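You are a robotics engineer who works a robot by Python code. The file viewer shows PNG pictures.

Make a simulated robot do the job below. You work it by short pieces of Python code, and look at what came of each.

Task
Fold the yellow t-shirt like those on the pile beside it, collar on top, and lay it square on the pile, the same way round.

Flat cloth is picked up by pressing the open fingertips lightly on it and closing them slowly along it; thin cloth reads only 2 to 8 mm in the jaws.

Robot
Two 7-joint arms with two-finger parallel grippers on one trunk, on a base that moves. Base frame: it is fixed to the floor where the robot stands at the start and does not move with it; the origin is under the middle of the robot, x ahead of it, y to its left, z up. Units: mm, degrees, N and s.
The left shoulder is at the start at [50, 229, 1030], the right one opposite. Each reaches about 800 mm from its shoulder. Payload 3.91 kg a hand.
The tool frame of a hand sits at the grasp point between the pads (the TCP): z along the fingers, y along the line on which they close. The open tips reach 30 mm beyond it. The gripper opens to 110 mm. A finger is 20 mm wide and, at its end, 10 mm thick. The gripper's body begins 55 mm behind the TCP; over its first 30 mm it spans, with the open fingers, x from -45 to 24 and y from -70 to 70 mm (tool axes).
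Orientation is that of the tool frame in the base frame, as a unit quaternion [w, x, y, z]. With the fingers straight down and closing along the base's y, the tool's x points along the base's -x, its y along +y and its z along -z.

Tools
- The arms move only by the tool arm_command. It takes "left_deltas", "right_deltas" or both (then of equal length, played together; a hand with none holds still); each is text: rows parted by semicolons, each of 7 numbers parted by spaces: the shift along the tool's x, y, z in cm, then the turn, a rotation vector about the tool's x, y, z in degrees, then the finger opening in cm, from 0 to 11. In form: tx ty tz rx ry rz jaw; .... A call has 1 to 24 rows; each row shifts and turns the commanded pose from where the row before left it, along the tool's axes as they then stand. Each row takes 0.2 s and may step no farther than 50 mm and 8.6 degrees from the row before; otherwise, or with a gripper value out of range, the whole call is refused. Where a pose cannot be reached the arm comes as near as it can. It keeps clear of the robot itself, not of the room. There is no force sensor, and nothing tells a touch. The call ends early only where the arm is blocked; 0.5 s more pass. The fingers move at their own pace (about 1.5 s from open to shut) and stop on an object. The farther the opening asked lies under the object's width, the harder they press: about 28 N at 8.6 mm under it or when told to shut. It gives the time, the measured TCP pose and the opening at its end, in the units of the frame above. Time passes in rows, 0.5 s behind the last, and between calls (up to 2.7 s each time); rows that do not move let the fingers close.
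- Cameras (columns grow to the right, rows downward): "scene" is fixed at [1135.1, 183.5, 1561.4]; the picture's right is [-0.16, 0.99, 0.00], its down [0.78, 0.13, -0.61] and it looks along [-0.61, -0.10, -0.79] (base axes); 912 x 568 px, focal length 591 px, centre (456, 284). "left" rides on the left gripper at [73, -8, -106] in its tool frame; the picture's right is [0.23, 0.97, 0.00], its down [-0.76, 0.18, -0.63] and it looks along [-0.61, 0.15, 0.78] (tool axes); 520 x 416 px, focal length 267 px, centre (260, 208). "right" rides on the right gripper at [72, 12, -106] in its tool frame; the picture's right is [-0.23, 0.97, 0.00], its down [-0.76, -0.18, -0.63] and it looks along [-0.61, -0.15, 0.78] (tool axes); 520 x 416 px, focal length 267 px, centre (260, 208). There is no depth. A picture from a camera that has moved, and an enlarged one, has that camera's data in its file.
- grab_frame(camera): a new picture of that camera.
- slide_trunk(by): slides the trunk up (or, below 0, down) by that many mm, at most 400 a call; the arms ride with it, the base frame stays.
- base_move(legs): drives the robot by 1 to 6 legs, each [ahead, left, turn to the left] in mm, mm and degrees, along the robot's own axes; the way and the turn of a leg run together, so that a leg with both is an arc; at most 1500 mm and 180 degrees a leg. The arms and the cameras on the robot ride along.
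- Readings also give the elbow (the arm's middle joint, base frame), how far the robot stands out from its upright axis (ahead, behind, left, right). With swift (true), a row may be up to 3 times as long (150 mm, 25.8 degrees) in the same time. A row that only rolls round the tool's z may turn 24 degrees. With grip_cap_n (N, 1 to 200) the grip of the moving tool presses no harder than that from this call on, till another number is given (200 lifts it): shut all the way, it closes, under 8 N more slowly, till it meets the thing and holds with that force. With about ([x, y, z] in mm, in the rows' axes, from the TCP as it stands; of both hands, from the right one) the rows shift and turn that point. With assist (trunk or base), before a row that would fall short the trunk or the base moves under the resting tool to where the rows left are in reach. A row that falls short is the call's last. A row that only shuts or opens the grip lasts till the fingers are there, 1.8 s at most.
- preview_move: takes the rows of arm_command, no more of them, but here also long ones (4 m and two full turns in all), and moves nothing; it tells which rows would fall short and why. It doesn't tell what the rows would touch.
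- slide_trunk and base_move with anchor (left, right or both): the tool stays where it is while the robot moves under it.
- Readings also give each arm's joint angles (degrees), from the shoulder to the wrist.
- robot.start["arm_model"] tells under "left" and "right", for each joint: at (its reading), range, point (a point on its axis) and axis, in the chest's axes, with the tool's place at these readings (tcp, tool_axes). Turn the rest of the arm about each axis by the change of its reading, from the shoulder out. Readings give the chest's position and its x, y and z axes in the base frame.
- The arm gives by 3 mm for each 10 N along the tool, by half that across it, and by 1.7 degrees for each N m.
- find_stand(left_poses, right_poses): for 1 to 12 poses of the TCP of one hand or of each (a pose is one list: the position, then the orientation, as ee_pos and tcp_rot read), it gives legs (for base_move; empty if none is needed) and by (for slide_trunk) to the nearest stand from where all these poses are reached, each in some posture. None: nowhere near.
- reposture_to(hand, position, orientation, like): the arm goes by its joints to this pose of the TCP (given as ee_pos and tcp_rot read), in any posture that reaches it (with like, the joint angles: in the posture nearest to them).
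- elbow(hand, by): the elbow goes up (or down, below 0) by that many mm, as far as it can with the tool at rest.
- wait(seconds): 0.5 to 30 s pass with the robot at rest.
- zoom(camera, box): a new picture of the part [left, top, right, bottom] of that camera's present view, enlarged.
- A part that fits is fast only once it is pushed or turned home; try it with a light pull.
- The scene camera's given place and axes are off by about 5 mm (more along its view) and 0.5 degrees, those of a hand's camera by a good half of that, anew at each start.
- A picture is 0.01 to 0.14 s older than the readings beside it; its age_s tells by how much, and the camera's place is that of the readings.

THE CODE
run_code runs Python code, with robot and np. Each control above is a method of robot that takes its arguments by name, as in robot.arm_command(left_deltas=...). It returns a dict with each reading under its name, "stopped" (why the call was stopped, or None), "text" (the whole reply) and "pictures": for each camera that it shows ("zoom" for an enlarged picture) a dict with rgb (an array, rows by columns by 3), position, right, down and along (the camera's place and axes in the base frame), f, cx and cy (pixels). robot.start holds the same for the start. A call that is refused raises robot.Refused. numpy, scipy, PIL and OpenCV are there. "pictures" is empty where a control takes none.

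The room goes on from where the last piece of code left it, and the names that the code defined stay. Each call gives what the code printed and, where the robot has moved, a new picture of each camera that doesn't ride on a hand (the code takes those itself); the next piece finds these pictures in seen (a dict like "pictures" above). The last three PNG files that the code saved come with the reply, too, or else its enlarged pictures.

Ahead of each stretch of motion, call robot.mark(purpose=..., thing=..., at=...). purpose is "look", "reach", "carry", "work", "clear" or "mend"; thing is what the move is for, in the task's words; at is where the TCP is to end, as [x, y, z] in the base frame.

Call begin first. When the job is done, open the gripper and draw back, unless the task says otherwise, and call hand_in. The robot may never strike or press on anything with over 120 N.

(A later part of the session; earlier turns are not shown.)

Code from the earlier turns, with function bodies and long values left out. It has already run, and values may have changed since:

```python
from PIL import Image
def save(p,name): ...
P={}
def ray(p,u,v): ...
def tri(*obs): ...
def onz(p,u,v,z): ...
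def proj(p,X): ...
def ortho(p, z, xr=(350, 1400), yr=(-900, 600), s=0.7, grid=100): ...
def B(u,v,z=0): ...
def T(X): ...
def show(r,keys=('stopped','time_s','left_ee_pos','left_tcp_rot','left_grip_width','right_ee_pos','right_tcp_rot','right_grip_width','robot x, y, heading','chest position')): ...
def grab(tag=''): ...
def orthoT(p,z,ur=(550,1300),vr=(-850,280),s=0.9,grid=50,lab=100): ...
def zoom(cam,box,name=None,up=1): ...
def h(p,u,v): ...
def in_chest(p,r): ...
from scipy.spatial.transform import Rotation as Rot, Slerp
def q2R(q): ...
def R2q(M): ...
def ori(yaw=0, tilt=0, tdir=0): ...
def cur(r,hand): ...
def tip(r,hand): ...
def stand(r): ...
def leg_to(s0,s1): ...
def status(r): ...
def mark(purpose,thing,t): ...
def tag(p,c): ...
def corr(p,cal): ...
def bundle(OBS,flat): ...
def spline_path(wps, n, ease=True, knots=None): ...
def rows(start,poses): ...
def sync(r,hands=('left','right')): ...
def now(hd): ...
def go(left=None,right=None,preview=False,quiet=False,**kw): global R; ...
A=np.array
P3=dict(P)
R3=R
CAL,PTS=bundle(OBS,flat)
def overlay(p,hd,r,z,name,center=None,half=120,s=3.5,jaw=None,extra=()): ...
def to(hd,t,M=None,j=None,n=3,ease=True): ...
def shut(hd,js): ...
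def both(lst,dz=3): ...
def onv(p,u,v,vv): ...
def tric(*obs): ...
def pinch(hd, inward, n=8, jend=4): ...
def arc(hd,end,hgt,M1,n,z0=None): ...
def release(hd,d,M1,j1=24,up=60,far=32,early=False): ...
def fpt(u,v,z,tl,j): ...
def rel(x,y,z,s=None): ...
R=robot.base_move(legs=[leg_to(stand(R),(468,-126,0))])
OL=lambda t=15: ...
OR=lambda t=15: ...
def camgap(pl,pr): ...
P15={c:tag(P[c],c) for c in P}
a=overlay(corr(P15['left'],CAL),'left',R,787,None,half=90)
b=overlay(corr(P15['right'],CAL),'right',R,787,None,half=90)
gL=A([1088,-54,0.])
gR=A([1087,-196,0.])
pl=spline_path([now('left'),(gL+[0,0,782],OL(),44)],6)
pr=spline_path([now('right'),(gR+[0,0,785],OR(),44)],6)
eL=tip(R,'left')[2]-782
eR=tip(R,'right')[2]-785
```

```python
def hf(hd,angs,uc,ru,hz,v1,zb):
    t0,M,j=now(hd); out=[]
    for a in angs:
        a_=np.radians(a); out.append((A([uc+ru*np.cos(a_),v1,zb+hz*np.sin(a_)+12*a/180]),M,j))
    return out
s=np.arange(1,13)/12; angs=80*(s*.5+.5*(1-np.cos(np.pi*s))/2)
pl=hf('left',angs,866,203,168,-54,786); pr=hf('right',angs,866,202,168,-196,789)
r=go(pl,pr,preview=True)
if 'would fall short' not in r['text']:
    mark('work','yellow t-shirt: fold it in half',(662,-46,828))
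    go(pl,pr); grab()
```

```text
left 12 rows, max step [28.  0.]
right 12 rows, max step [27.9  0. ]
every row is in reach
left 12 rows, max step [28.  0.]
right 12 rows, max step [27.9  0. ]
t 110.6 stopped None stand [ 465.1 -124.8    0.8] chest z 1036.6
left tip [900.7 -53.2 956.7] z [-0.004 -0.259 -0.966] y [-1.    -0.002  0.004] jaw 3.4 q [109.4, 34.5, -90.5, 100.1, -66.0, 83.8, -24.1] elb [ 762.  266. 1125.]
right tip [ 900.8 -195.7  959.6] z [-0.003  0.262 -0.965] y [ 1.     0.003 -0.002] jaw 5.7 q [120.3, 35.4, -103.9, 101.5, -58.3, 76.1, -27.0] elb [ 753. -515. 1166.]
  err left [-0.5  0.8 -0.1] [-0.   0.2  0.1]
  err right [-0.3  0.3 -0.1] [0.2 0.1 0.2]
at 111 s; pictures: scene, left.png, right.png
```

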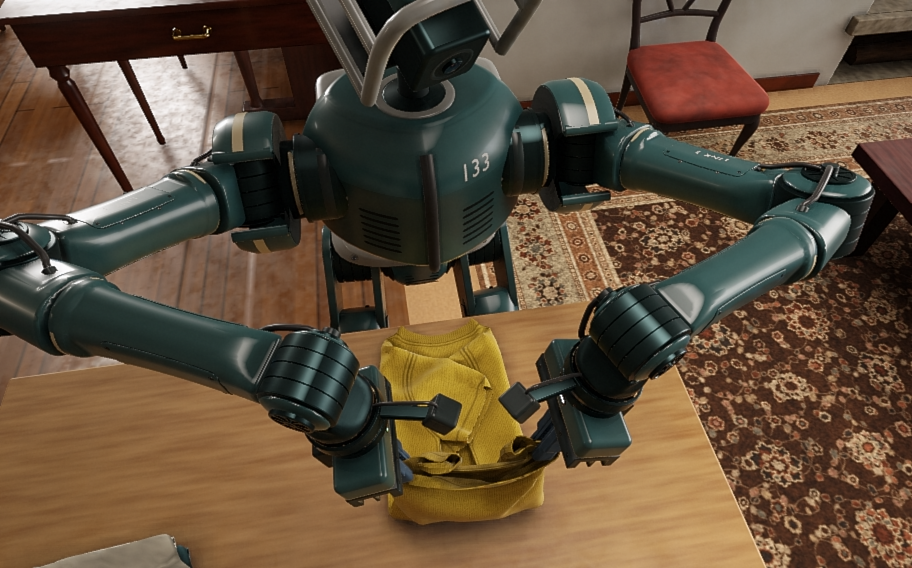

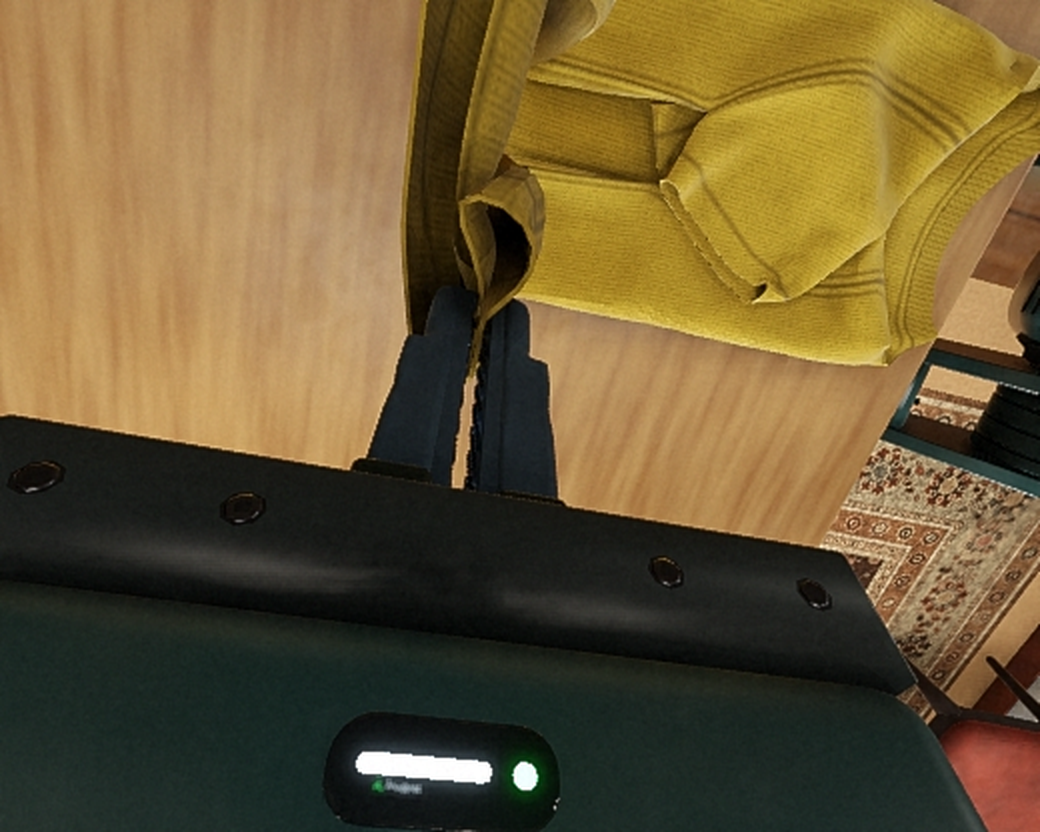

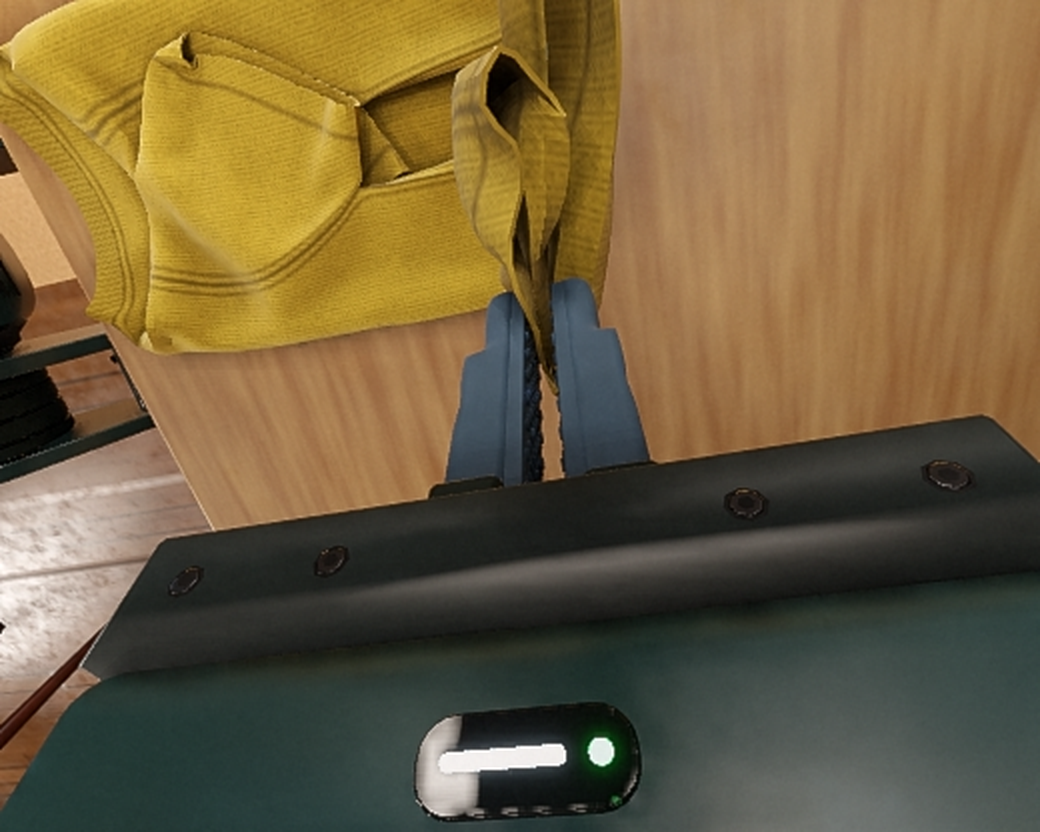

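```python
s=np.arange(1,8)/7; angs=80+40*(s*.5+.5*(1-np.cos(np.pi*s))/2)
pl=hf('left',angs,866,203,168,-54,786); pr=hf('right',angs,866,202,168,-196,789)
r=go(pl,pr,preview=True)
if 'would fall short' not in r['text']:
    go(pl,pr)
    R=robot.base_move(legs=[leg_to(stand(R),(215,-125,0))],anchor='both'); status(R); sync(R)
    grab(); P16={c:tag(P[c],c) for c in P}
    Z16=tag(zoom('scene',[340,290,580,530],'z1.png'),'scene')
```

```text
left 7 rows, max step [25.7  0. ]
right 7 rows, max step [25.6  0. ]
every row is in reach
left 7 rows, max step [25.7  0. ]
right 7 rows, max step [25.6  0. ]
t 112.7 stopped None stand [ 465.1 -124.8    0.8] chest z 1030.6
left tip [763.9 -52.7 939. ] z [ 0.003 -0.257 -0.966] y [-1.    -0.004 -0.002] jaw 3.4 q [113.7, 42.7, -87.6, 129.8, -64.2, 77.8, -2.8] elb [ 730.  302. 1128.]
right tip [ 765.  -195.   941.8] z [-0.002  0.26  -0.966] y [ 1.     0.003 -0.001] jaw 5.7 q [127.8, 42.9, -101.7, 130.3, -57.8, 69.2, -6.7] elb [ 716. -549. 1175.]
  err left [-0.6  1.3 -0.5] [ 0.1 -0.1  0.2]
  err right [ 0.   1.  -0.7] [0.1 0.1 0.2]
t 118.2 stopped None stand [ 220.6 -130.5    0. ] chest z 1030.7
left tip [770.  -53.2 939. ] z [ 0.002 -0.262 -0.965] y [-1.     0.004 -0.003] jaw 3.4 q [104.3, 23.7, -91.0, 70.5, -69.1, 87.4, -42.4] elb [ 554.  208. 1102.]
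right tip [ 770.2 -195.5  941.8] z [ 0.001  0.26  -0.966] y [ 1.    -0.002  0.001] jaw 5.7 q [111.5, 22.2, -103.1, 69.9, -59.4, 81.6, -44.4] elb [ 548. -455. 1134.]
at 118 s; pictures: scene, left.png, right.png, z1.png
```

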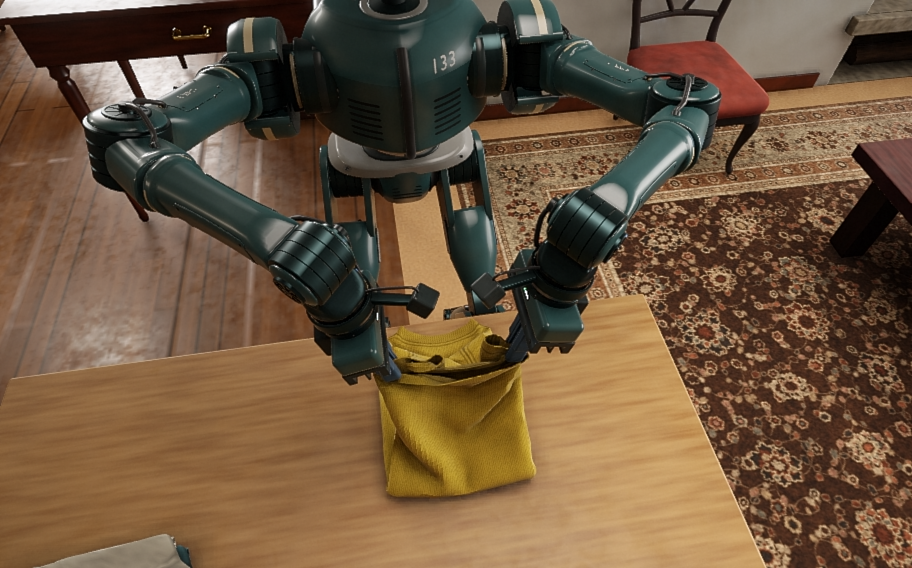

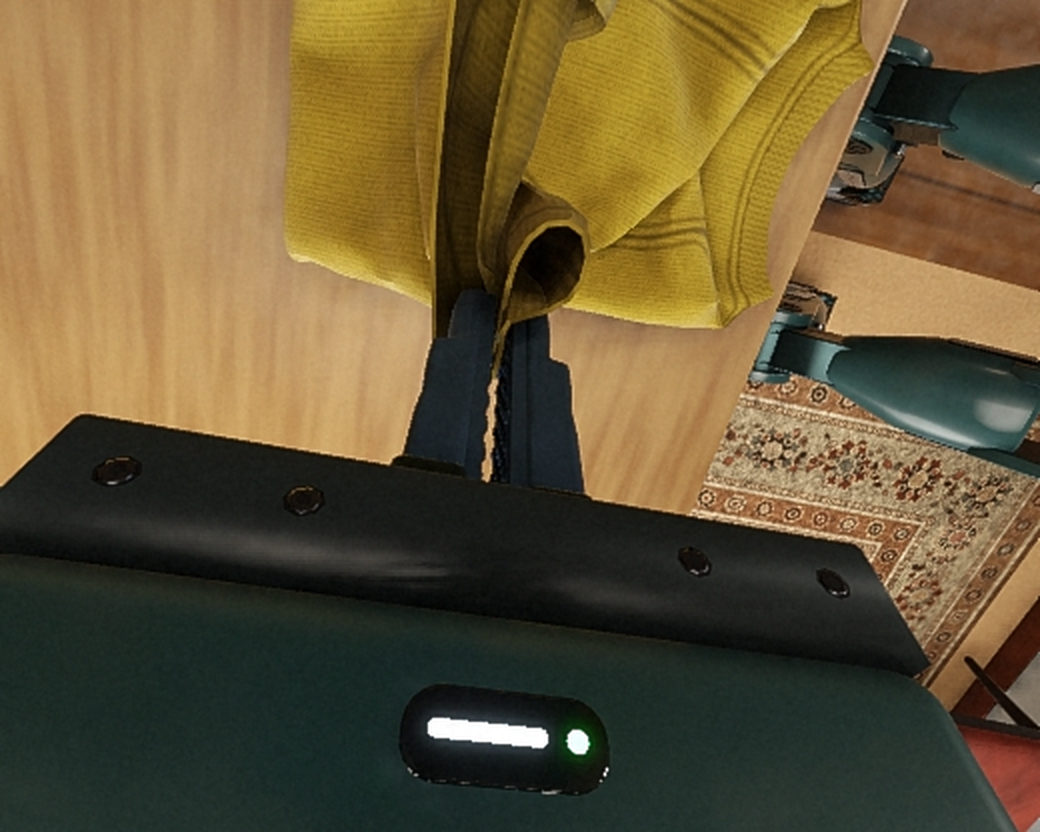

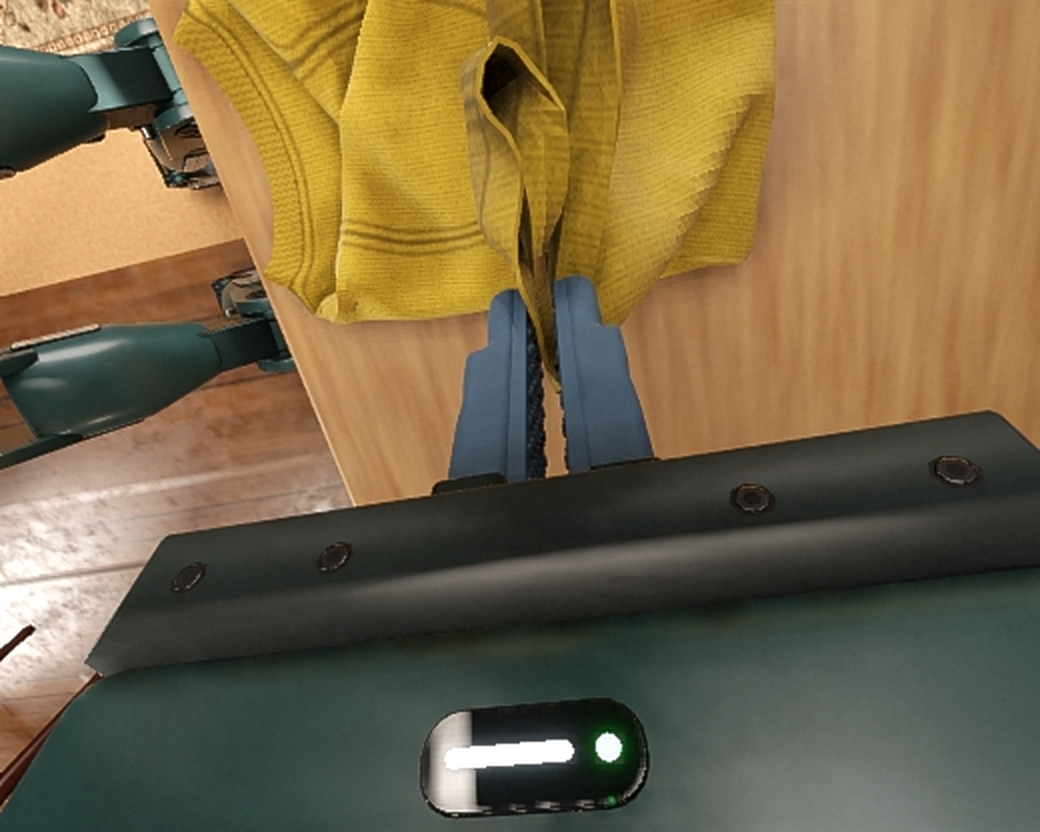

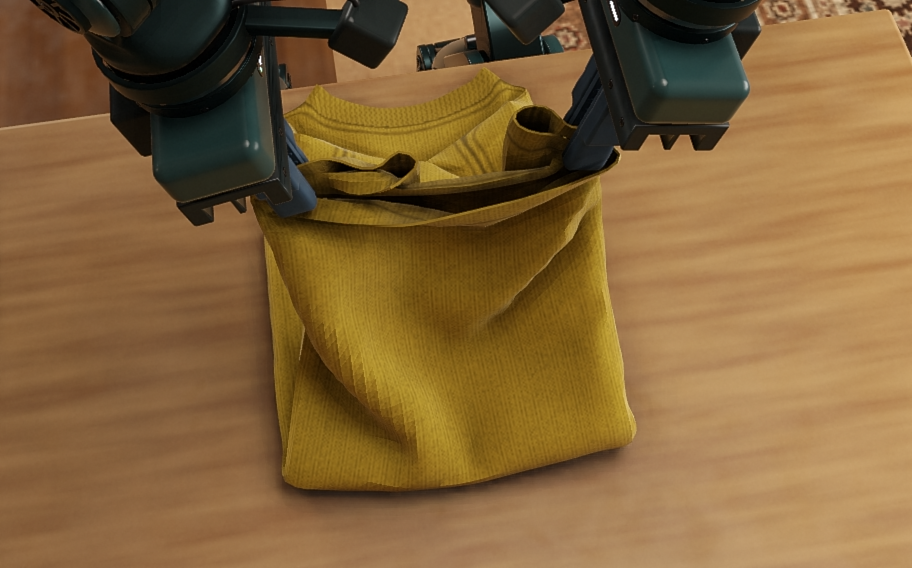

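```python
def pitch(M,f): return Rot.from_rotvec(A([0,-1,0])*np.radians(f)).as_matrix()@M
print(pitch(OL(),35)[:,2])
pl=spline_path([now('left'),(A([712,-52,893]),pitch(OL(),15),0),(A([674,-51,838]),pitch(OL(),28),0),(A([661,-51,804]),pitch(OL(),35),0)],11)
pr=spline_path([now('right'),(A([712,-197,896]),pitch(OR(),15),0),(A([674,-198,841]),pitch(OR(),28),0),(A([661,-198,807]),pitch(OR(),35),0)],11)
r=go(pl,pr,preview=True)
if 'would fall short' not in r['text']:
    go(pl,pr); grab(); P17={c:tag(P[c],c) for c in P}
    Z17=tag(zoom('scene',[340,290,580,490],'z1.png'),'scene')
```

```text
[ 0.55403229 -0.25881905 -0.79124012]
left 11 rows, max step [21.7  4. ]
right 11 rows, max step [21.7  4. ]
every row is in reach
left 11 rows, max step [21.7  4. ]
right 11 rows, max step [21.7  4. ]
t 120.9 stopped None stand [ 220.5 -130.6    0. ] chest z 1030.2
left tip [659.9 -51.1 803.7] z [ 0.554 -0.26  -0.791] y [-0.819 -0.002 -0.574] jaw 3.4 q [94.5, 42.7, -106.5, 131.3, -134.0, 64.3, 6.7] elb [ 511.  298. 1043.]
right tip [ 660.4 -197.8  807.1] z [ 0.556  0.262 -0.789] y [ 0.818 -0.004  0.575] jaw 5.7 q [107.9, 37.5, -119.8, 131.2, -133.2, 56.7, 16.4] elb [ 519. -531. 1099.]
  err left [-1.1 -0.1 -0.3] [-0.1 -0.   0. ]
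  err right [-0.6  0.2  0.1] [ 0.3 -0.1 -0.1]
at 121 s; pictures: scene, left.png, right.png, z1.png
```

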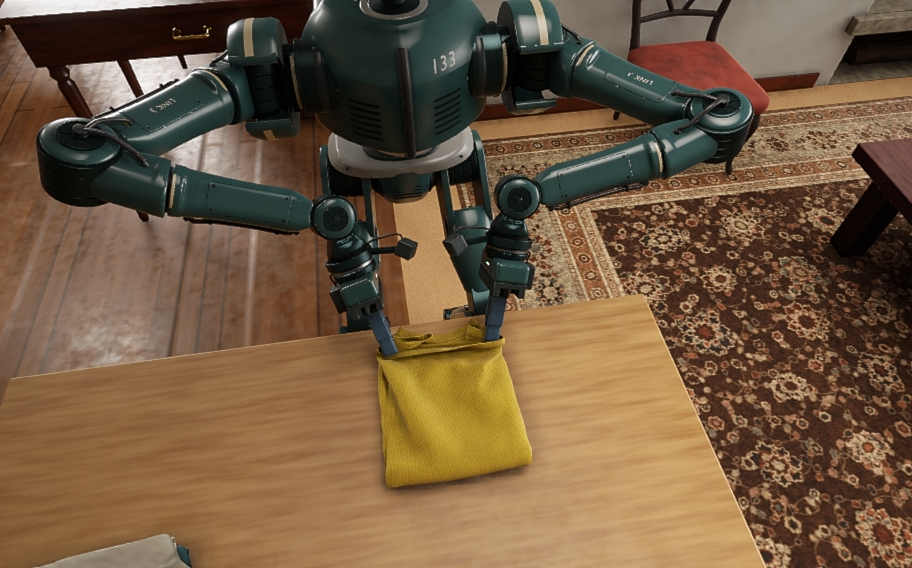

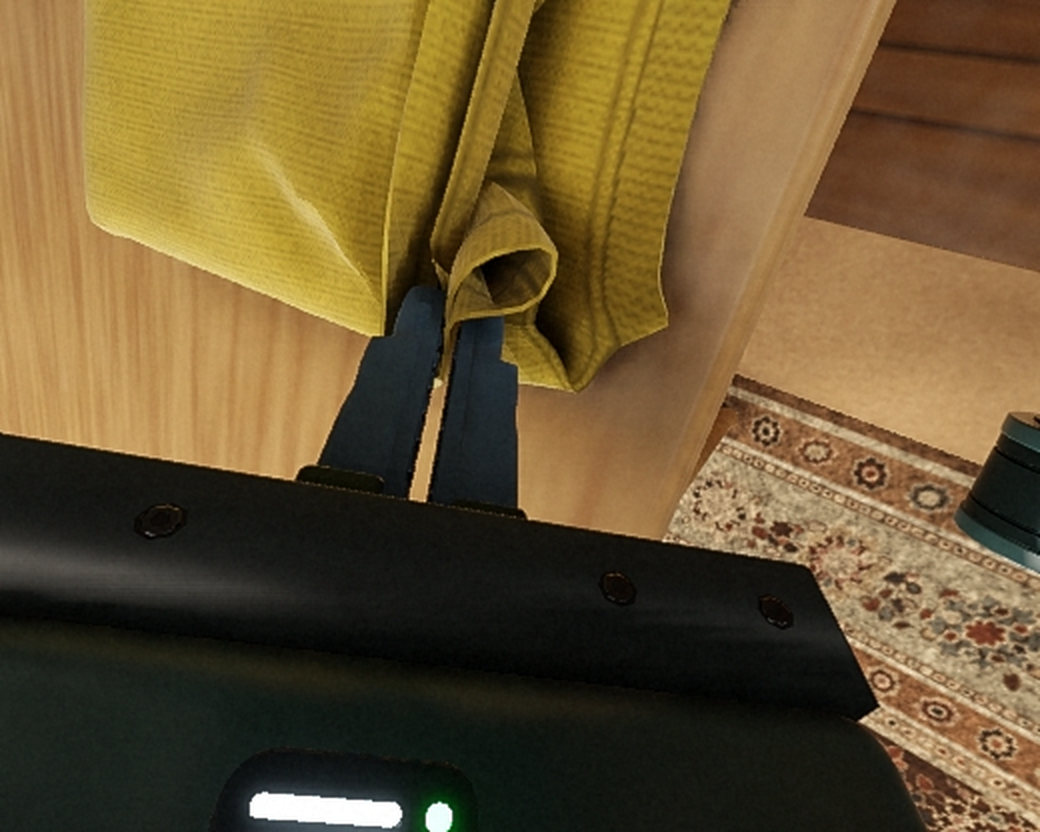

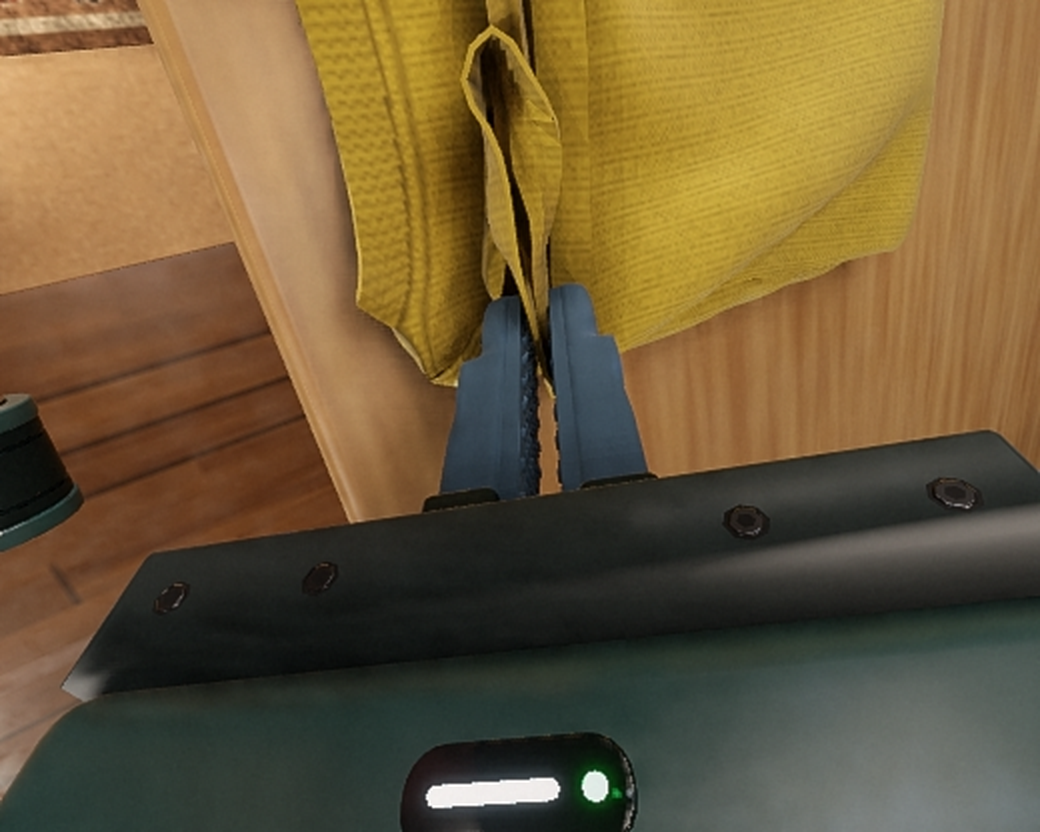

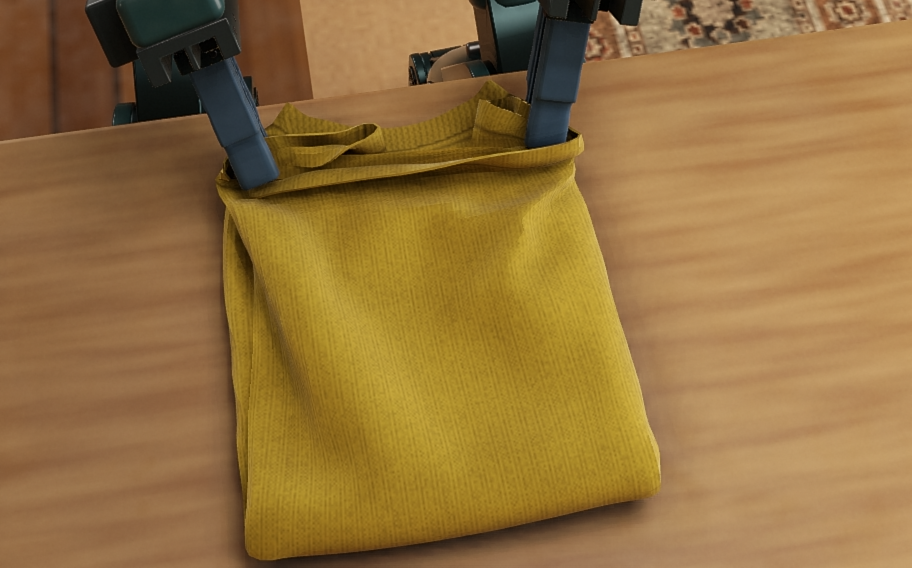

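```python
ims=[orthoT(corr(p,CAL),z,ur=(580,900),vr=(-250,0),s=2,grid=20,lab=40) for p,z in ((Z17,797),(P17['left'],786),(P17['right'],786))]
Image.fromarray(np.hstack(ims)).save('o.png')
print('fold L',tric((Z17,658,490),h(P17['left'],92,218)),'fold R',tric((Z17,250,555),h(P17['right'],900,246)))
print('neck L',tric((Z17,487,80),h(P17['left'],667,325)),'neck R',tric((Z17,288,103),h(P17['right'],358,303)))
for c,pxs in (('left',[(810,213),(735,375),(670,540)]),('right',[(236,240),(292,378),(350,522)])):
    print('table edge (outer silhouette at z=783)',c,[T(onz(corr(P17[c],CAL),x/2,y/2,783)).round(0).tolist() for x,y in pxs])
```

```text
fold L (array([858.7, -31.1, 802. ]), [1.3, 1.3]) fold R (array([ 857. , -223.8,  797.6]), [0.6, 0.6])
neck L (array([606.6, -66. , 785.9]), [1.4, 1.4]) neck R (array([ 615. , -179.4,  801.3]), [0.3, 0.3])
table edge (outer silhouette at z=783) left [[586.0, -97.0, 783.0], [587.0, -58.0, 783.0], [586.0, -8.0, 783.0]]
table edge (outer silhouette at z=783) right [[597.0, -160.0, 783.0], [596.0, -195.0, 783.0], [596.0, -240.0, 783.0]]
at 121 s; pictures: o.png
```

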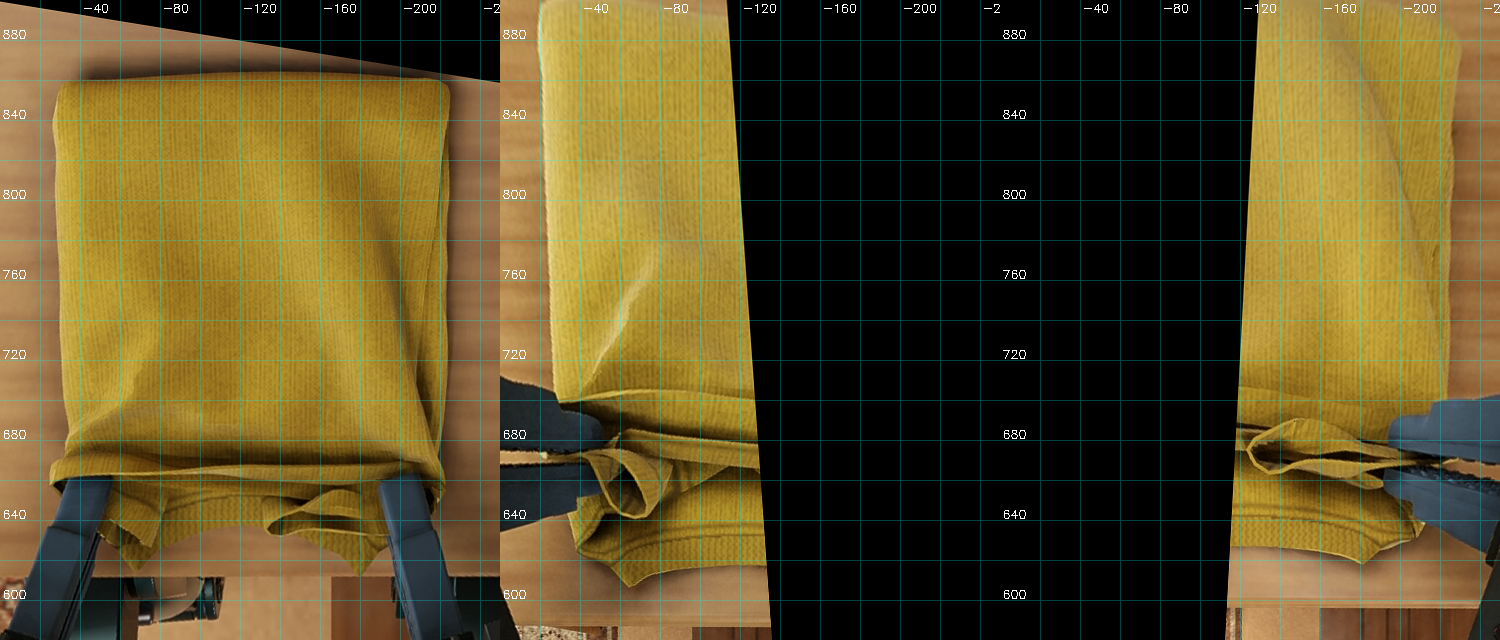

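```python
def rel2(hd):
    t,M,j=now(hd)
    return spline_path([(t,M,j),(t+[0,0,2],M,14),(t+[-14,0,9],M,17),(t+[-30,0,25],M,20),(t+[-34,0,45],M,26)],9,ease=False,knots=[0,2,4.3,6.6,9])
pl,pr=rel2('left'),rel2('right')
r=go(pl,pr,preview=True)
if 'would fall short' not in r['text']:
    mark('clear','yellow t-shirt hem',(610,-43,873))
    go(pl,pr); grab(); P18={c:tag(P[c],c) for c in P}
    Z18=tag(zoom('scene',[340,290,580,490],'z1.png'),'scene')
```

```text
left 9 rows, max step [10.8  0. ]
right 9 rows, max step [10.8  0. ]
every row is in reach
left 9 rows, max step [10.8  0. ]
right 9 rows, max step [10.8  0. ]
t 123.9 stopped None stand [ 220.5 -130.5    0. ] chest z 1031.0
left tip [626.6 -50.9 849. ] z [ 0.557 -0.258 -0.789] y [-0.817 -0.    -0.577] jaw 26.3 q [99.5, 44.0, -101.6, 138.8, -126.6, 70.5, 8.5] elb [ 504.  304. 1066.]
right tip [ 626.9 -197.6  851.7] z [ 0.556  0.263 -0.789] y [ 0.818 -0.001  0.576] jaw 25.5 q [114.8, 39.2, -116.1, 138.6, -125.1, 61.0, 17.1] elb [ 504. -538. 1128.]
  err left [-0.4  0.1  0. ] [ 0.  -0.2  0. ]
  err right [-0.1  0.4 -0.3] [ 0.3 -0.1  0.1]
at 124 s; pictures: scene, left.png, right.png, z1.png
```

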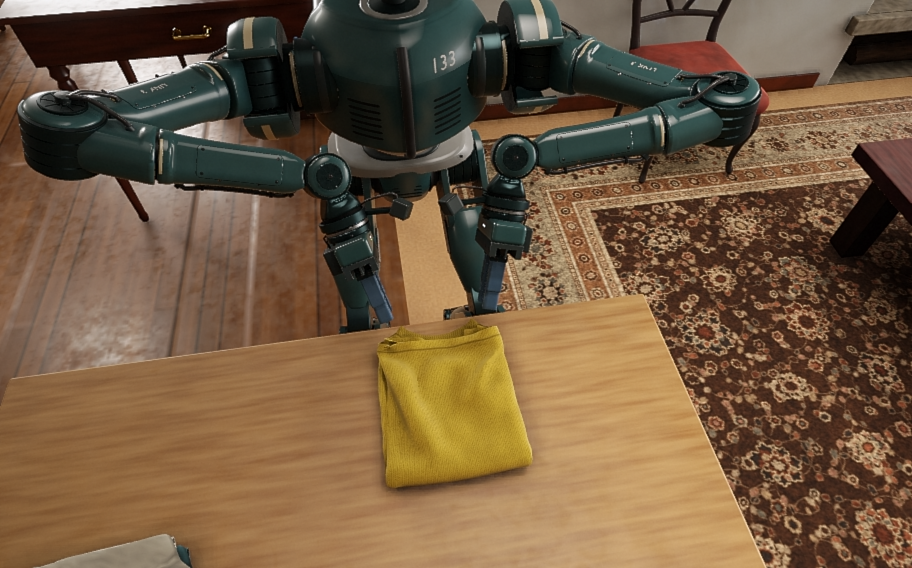

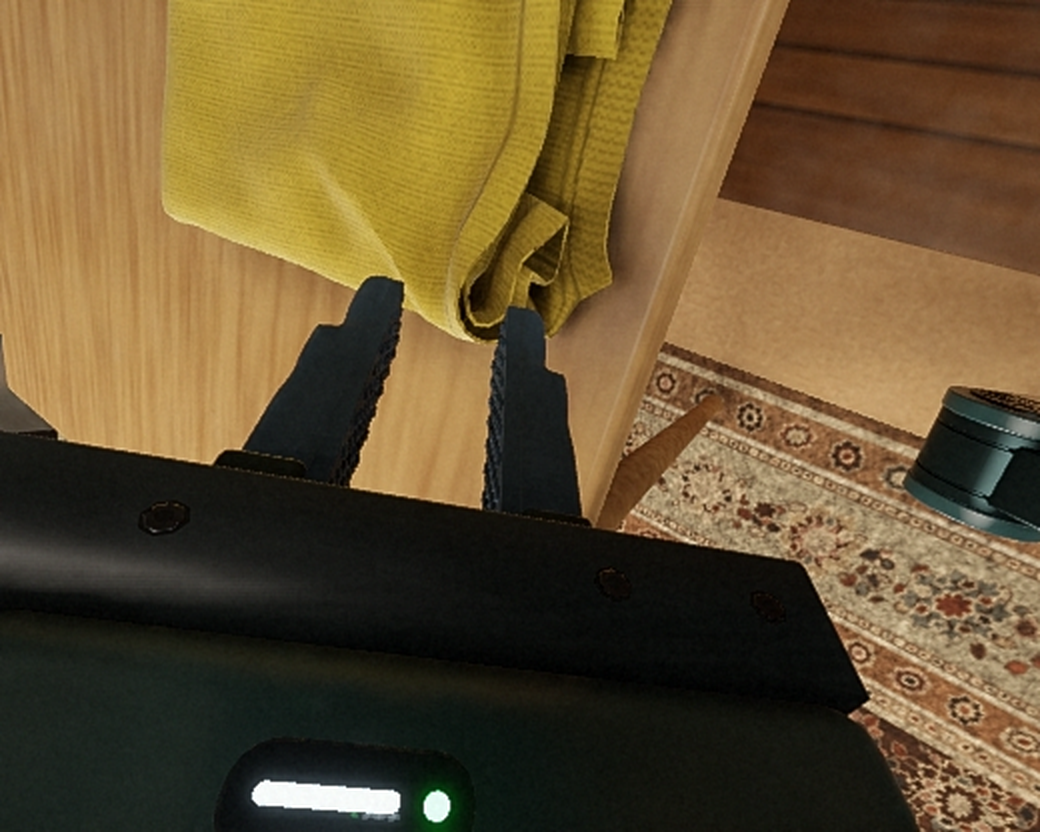

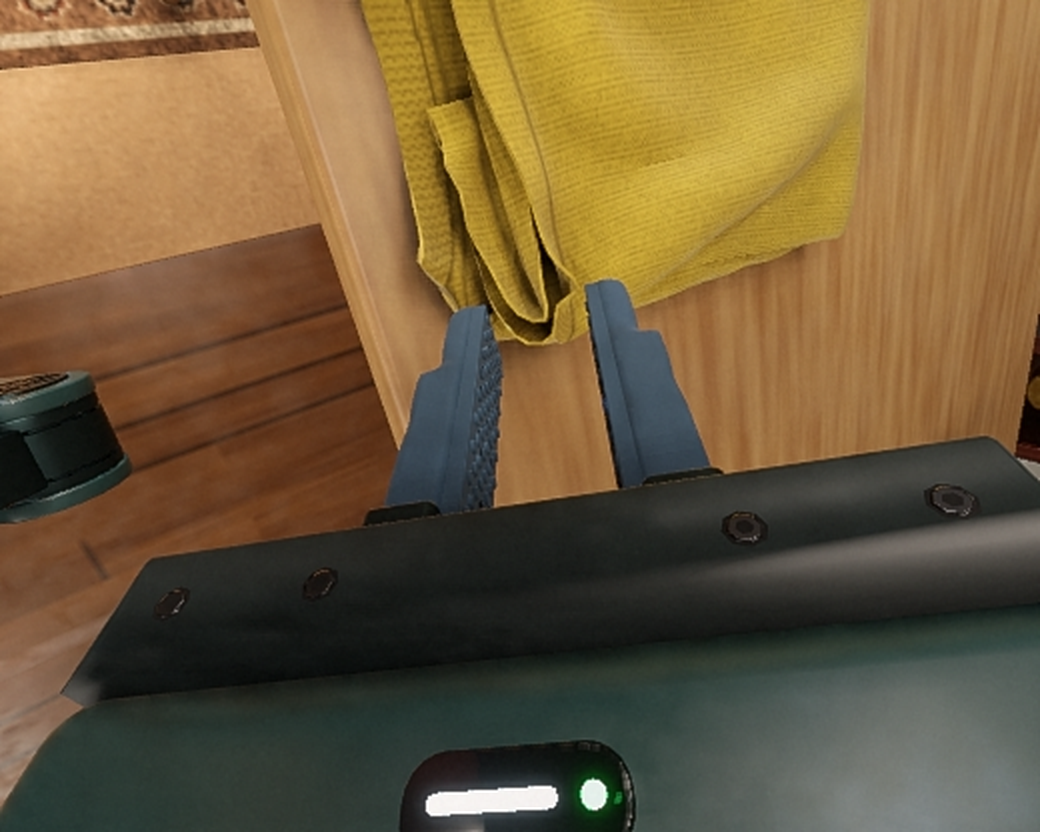

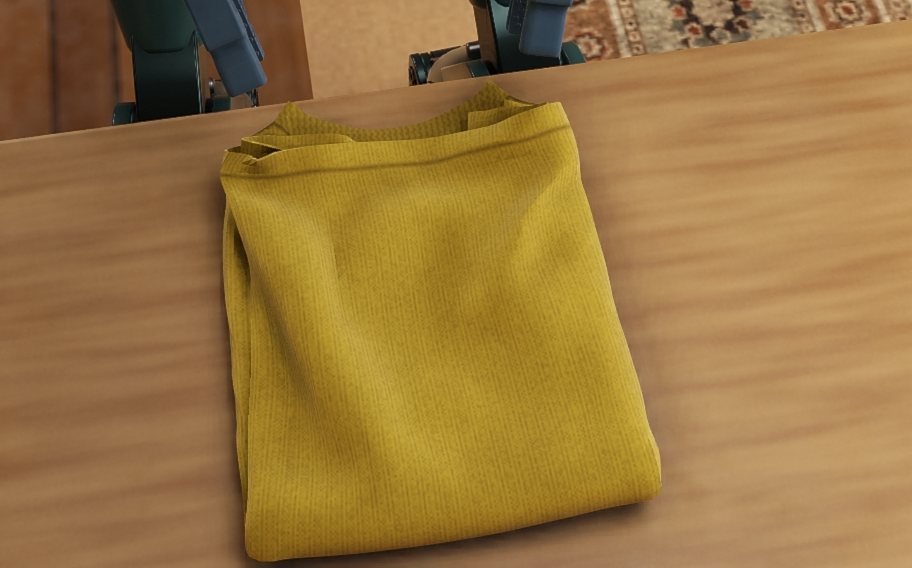

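```python
for nm,PP,r in (('P3',P3,R3),('P18',P18,R)):
    for c in ('left','right'):
        p=PP[c]; M=q2R(r[c+'_tcp_rot']); o=A(r[c+'_ee_pos']); j=r[c+'_grip_width']
        print(nm,c,'cam in tool',(M.T@(p['position']-o)).round(1),(M.T@p['along']).round(3),[(proj(p,o+M@A([x,y,30]))*2).round(0).tolist() for y in (-j/2,j/2) for x in (10,-10)])
a=zoom('left',[150,110,330,254],'z1.png',2);b=zoom('right',[170,110,350,254],'z2.png',2)
ZL18=tag(a,'left');ZR18=tag(b,'right')
c=zoom('scene',[300,130,560,340],'z3.png')
```

```text
P3 left cam in tool [  70.5  -12.1 -103.8] [-0.607  0.143  0.782] [[428.0, 265.0], [419.0, 331.0], [594.0, 302.0], [572.0, 362.0]]
P3 right cam in tool [  70.8   12.3 -109.6] [-0.611 -0.148  0.778] [[451.0, 290.0], [471.0, 349.0], [612.0, 254.0], [620.0, 319.0]]
P18 left cam in tool [ 69.7   2.9 -97.9] [-0.605  0.155  0.781] [[397.0, 265.0], [390.0, 333.0], [500.0, 289.0], [484.0, 353.0]]
P18 right cam in tool [  70.8   14.5 -105.7] [-0.61  -0.145  0.779] [[475.0, 291.0], [494.0, 352.0], [566.0, 271.0], [578.0, 335.0]]
at 124 s; pictures: z1.png, z2.png, z3.png
```

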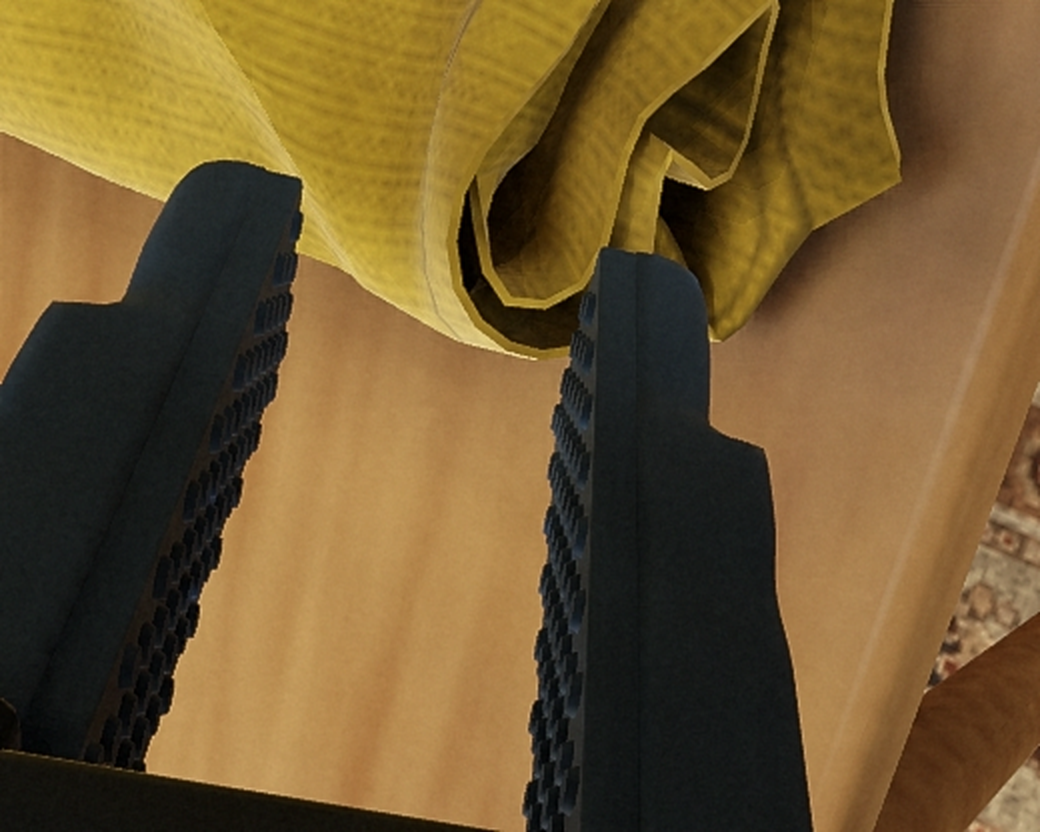

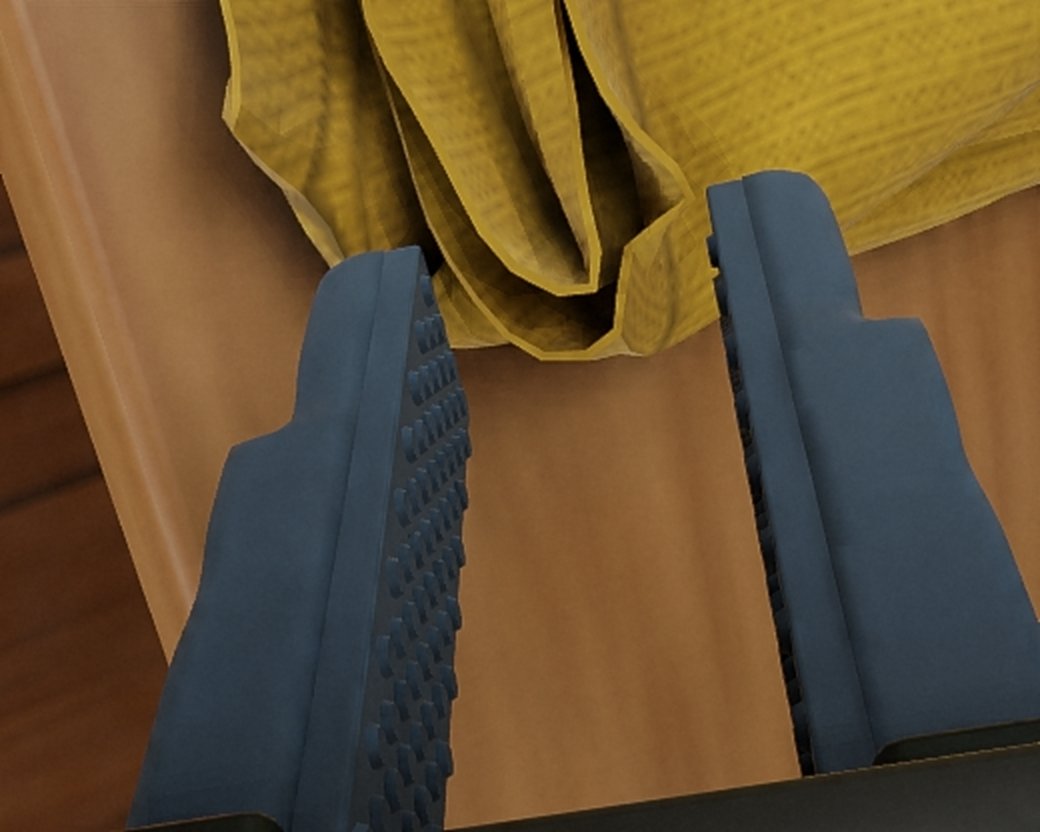

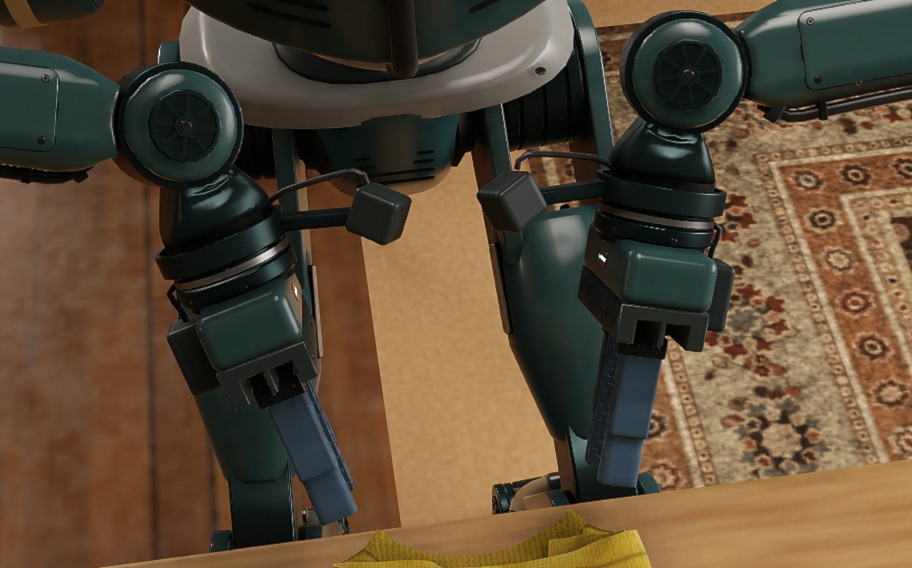

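```python
for c,p,z,pxs in (('left',ZL18,782,[(1035,175),(950,440),(862,725)]),('right',ZR18,785,[(22,60),(110,345),(190,608)])):
    print(c,'edge raw',[T(onz(p,x/2,y/2,z)).round(1).tolist() for x,y in pxs],'cal',[T(onz(corr(p,CAL),x/2,y/2,783)).round(1).tolist() for x,y in pxs])
def trir(*obs):
    x,e=tri(*obs); return T(x).round(1),e
print('neckL',trir(h(P17['left'],667,325),h(P18['left'],611,283)),tric((Z18,491,81),h(ZL18,899,181)))
print('shoulderL',trir(h(P17['left'],577,391),h(P18['left'],549,337)))
print('neckR',trir(h(P17['right'],358,303),h(P18['right'],417,260)),tric((Z18,289,101),h(ZR18,224,118)))
print('hemL',tric((Z18,558,102),h(ZL18,460,290)),'hemR',tric((Z18,226,150),h(ZR18,612,335)))
ims=[orthoT(p,z,ur=(570,730),vr=(-250,0),s=2.2,grid=20,lab=40) for p,z in ((corr(Z18,CAL),800),(P18['left'],790),(P18['right'],793))]
Image.fromarray(np.hstack(ims)).save('o.png')
```

```text
left edge raw [[592.6, -68.2, 782.0], [592.1, -35.5, 782.0], [591.0, 4.9, 782.0]] cal [[591.9, -69.4, 783.0], [591.2, -35.7, 783.0], [589.9, 5.9, 783.0]]
right edge raw [[601.2, -168.5, 785.0], [600.2, -204.0, 785.0], [599.0, -241.5, 785.0]] cal [[598.8, -166.1, 783.0], [598.1, -200.7, 783.0], [597.1, -237.3, 783.0]]
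neckL (array([608.3, -63. , 781.8]), [0.2, 0.2]) (array([607.2, -64.7, 785.1]), [0.5, 0.5])
shoulderL (array([628.5, -35.6, 775.7]), [0.3, 0.3])
neckR (array([ 614.1, -179.8,  812.7]), [1.3, 1.3]) (array([ 614.1, -177.9,  801.6]), [1.2, 1.2])
hemL (array([646.9, -38. , 815. ]), [1.3, 1.3]) hemR (array([ 649.7, -213.8,  816.1]), [1.3, 1.3])
at 124 s; pictures: o.png
```

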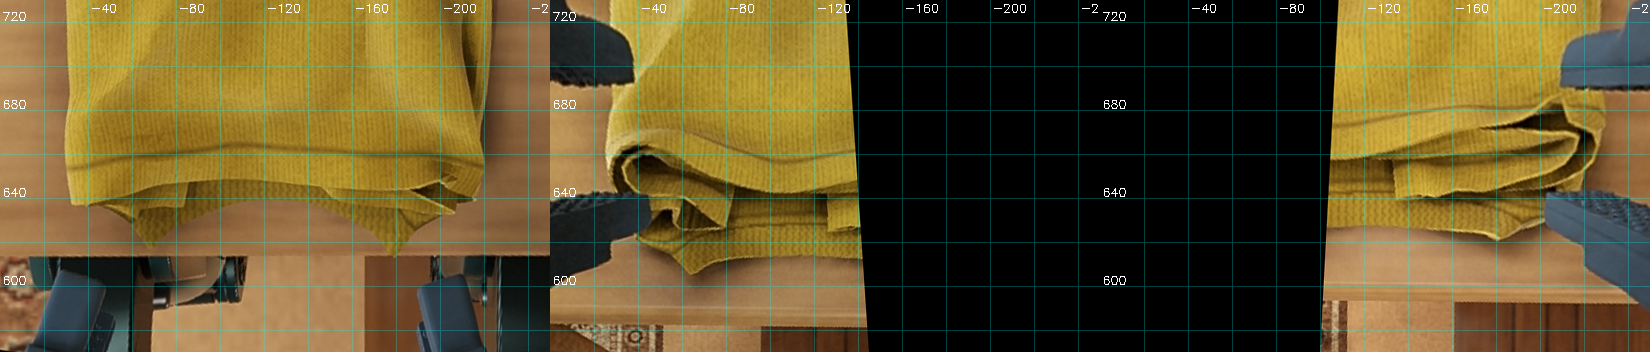

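```python
VG={'left':-54,'right':-196}; Z0={'left':782+2.6,'right':785+2.6}; O0={'left':OL(),'right':OR()}; UE={'left':594,'right':599}
def fp(hd,u,dz,f,j):
    d=A([np.cos(np.radians(f)),0,np.sin(np.radians(f))])
    return (A([u,VG[hd],Z0[hd]+dz])-d*j/2,pitch(O0[hd],f),j)
def seq(hd):
    e=UE[hd]
    return [fp(hd,e+62,72,28,70),fp(hd,e+73,55,24,104),fp(hd,e+73,0,24,104),fp(hd,e+40,0,37,76),fp(hd,e+8,0,56,56),fp(hd,e+1,6,56,30),fp(hd,e-2,12,56,10)]
for w in seq('left'):
    d=-w[1][:,1]; print((w[0]-d*w[2]/2).round(0),(w[0]+d*w[2]/2).round(0))
r=go(seq('left'),seq('right'),preview=True)
```

```text
[594. -54. 824.] [656. -54. 857.]
[572. -54. 797.] [667. -54. 840.]
[572. -54. 742.] [667. -54. 785.]
[573. -54. 739.] [634. -54. 785.]
[571. -54. 738.] [602. -54. 785.]
[578. -54. 766.] [595. -54. 791.]
[586. -54. 788.] [592. -54. 797.]
left 7 rows, max step [55. 19.]
right 7 rows, max step [55. 19.]
left hand would fall short: row 5, 6, 7 (row 5: joint 4, 5 at its end (1 is at the shoulder); short by 16.0 mm and 12.0 degrees; the last pose is in reach with the trunk moved by 50.0 mm; with assist the robot looks for a place from which the rows are in reach)
right hand would fall short: row 5, 6, 7 (row 5: joint 3, 4, 5 at its end (1 is at the shoulder); short by 13.0 mm and 10.0 degrees; the last pose is in reach with the trunk moved by 50.0 mm; with assist the robot looks for a place from which the rows are in reach)
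at 124 s; pictures: scene
```

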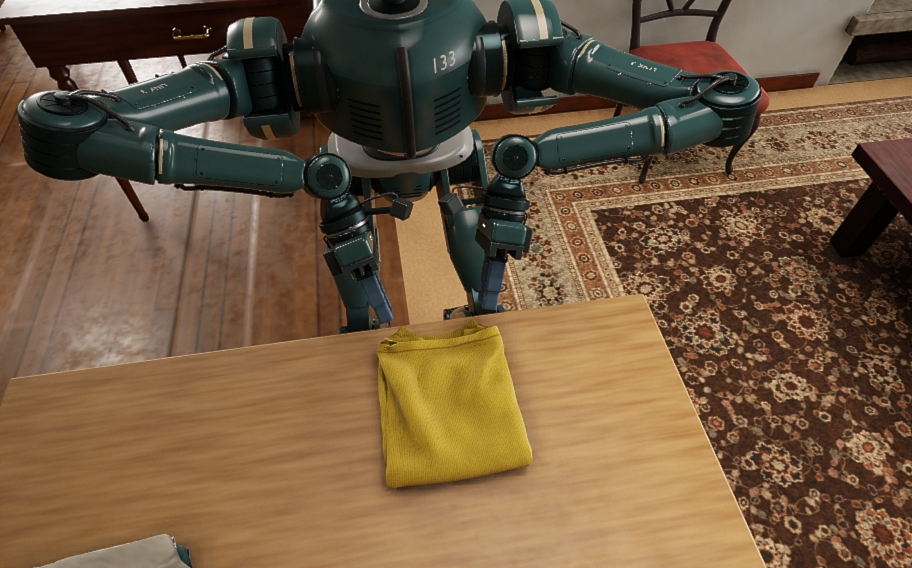

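```python
def shifted(ws,d): return [(w[0]+A(d,float),w[1],w[2]) for w in ws]
for d in ([0,0,-100],[0,0,-160],[110,0,0]):
    print(d); go(shifted([now('left')]+seq('left'),d),shifted([now('right')]+seq('right'),d),preview=True,quiet=True)
```

```text
[0, 0, -100]
left hand would fall short: row 5, 6, 7, 8 (row 5: joint 5 at its end (1 is at the shoulder); short by 6.0 mm and 3.0 degrees; another posture of the arm reaches the last pose; with assist the robot looks for a place from which the rows are in reach)
right hand would fall short: row 5, 6, 7, 8 (row 5: joint 5 at its end (1 is at the shoulder); short by 4.0 mm and 2.0 degrees; another posture of the arm reaches the last pose; with assist the robot looks for a place from which the rows are in reach)
[0, 0, -160]
left hand would fall short: row 5, 6, 7, 8 (row 5: joint 5 at its end (1 is at the shoulder); short by 13.0 mm and 7.0 degrees; another posture of the arm reaches the last pose; with assist the robot looks for a place from which the rows are in reach)
right hand would fall short: row 5, 6, 7, 8 (row 5: joint 5 at its end (1 is at the shoulder); short by 12.0 mm and 7.0 degrees; another posture of the arm reaches the last pose; with assist the robot looks for a place from which the rows are in reach)
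[110, 0, 0]
left hand would fall short: row 6, 7, 8 (row 6: joint 5 at its end (1 is at the shoulder); short by 9.0 mm and 7.0 degrees; another posture of the arm reaches the last pose; with assist the robot looks for a place from which the rows are in reach)
right hand would fall short: row 6, 7, 8 (row 6: joint 5 at its end (1 is at the shoulder); short by 8.0 mm and 6.0 degrees; another posture of the arm reaches the last pose; with assist the robot looks for a place from which the rows are in reach)
at 124 s; pictures: scene
```

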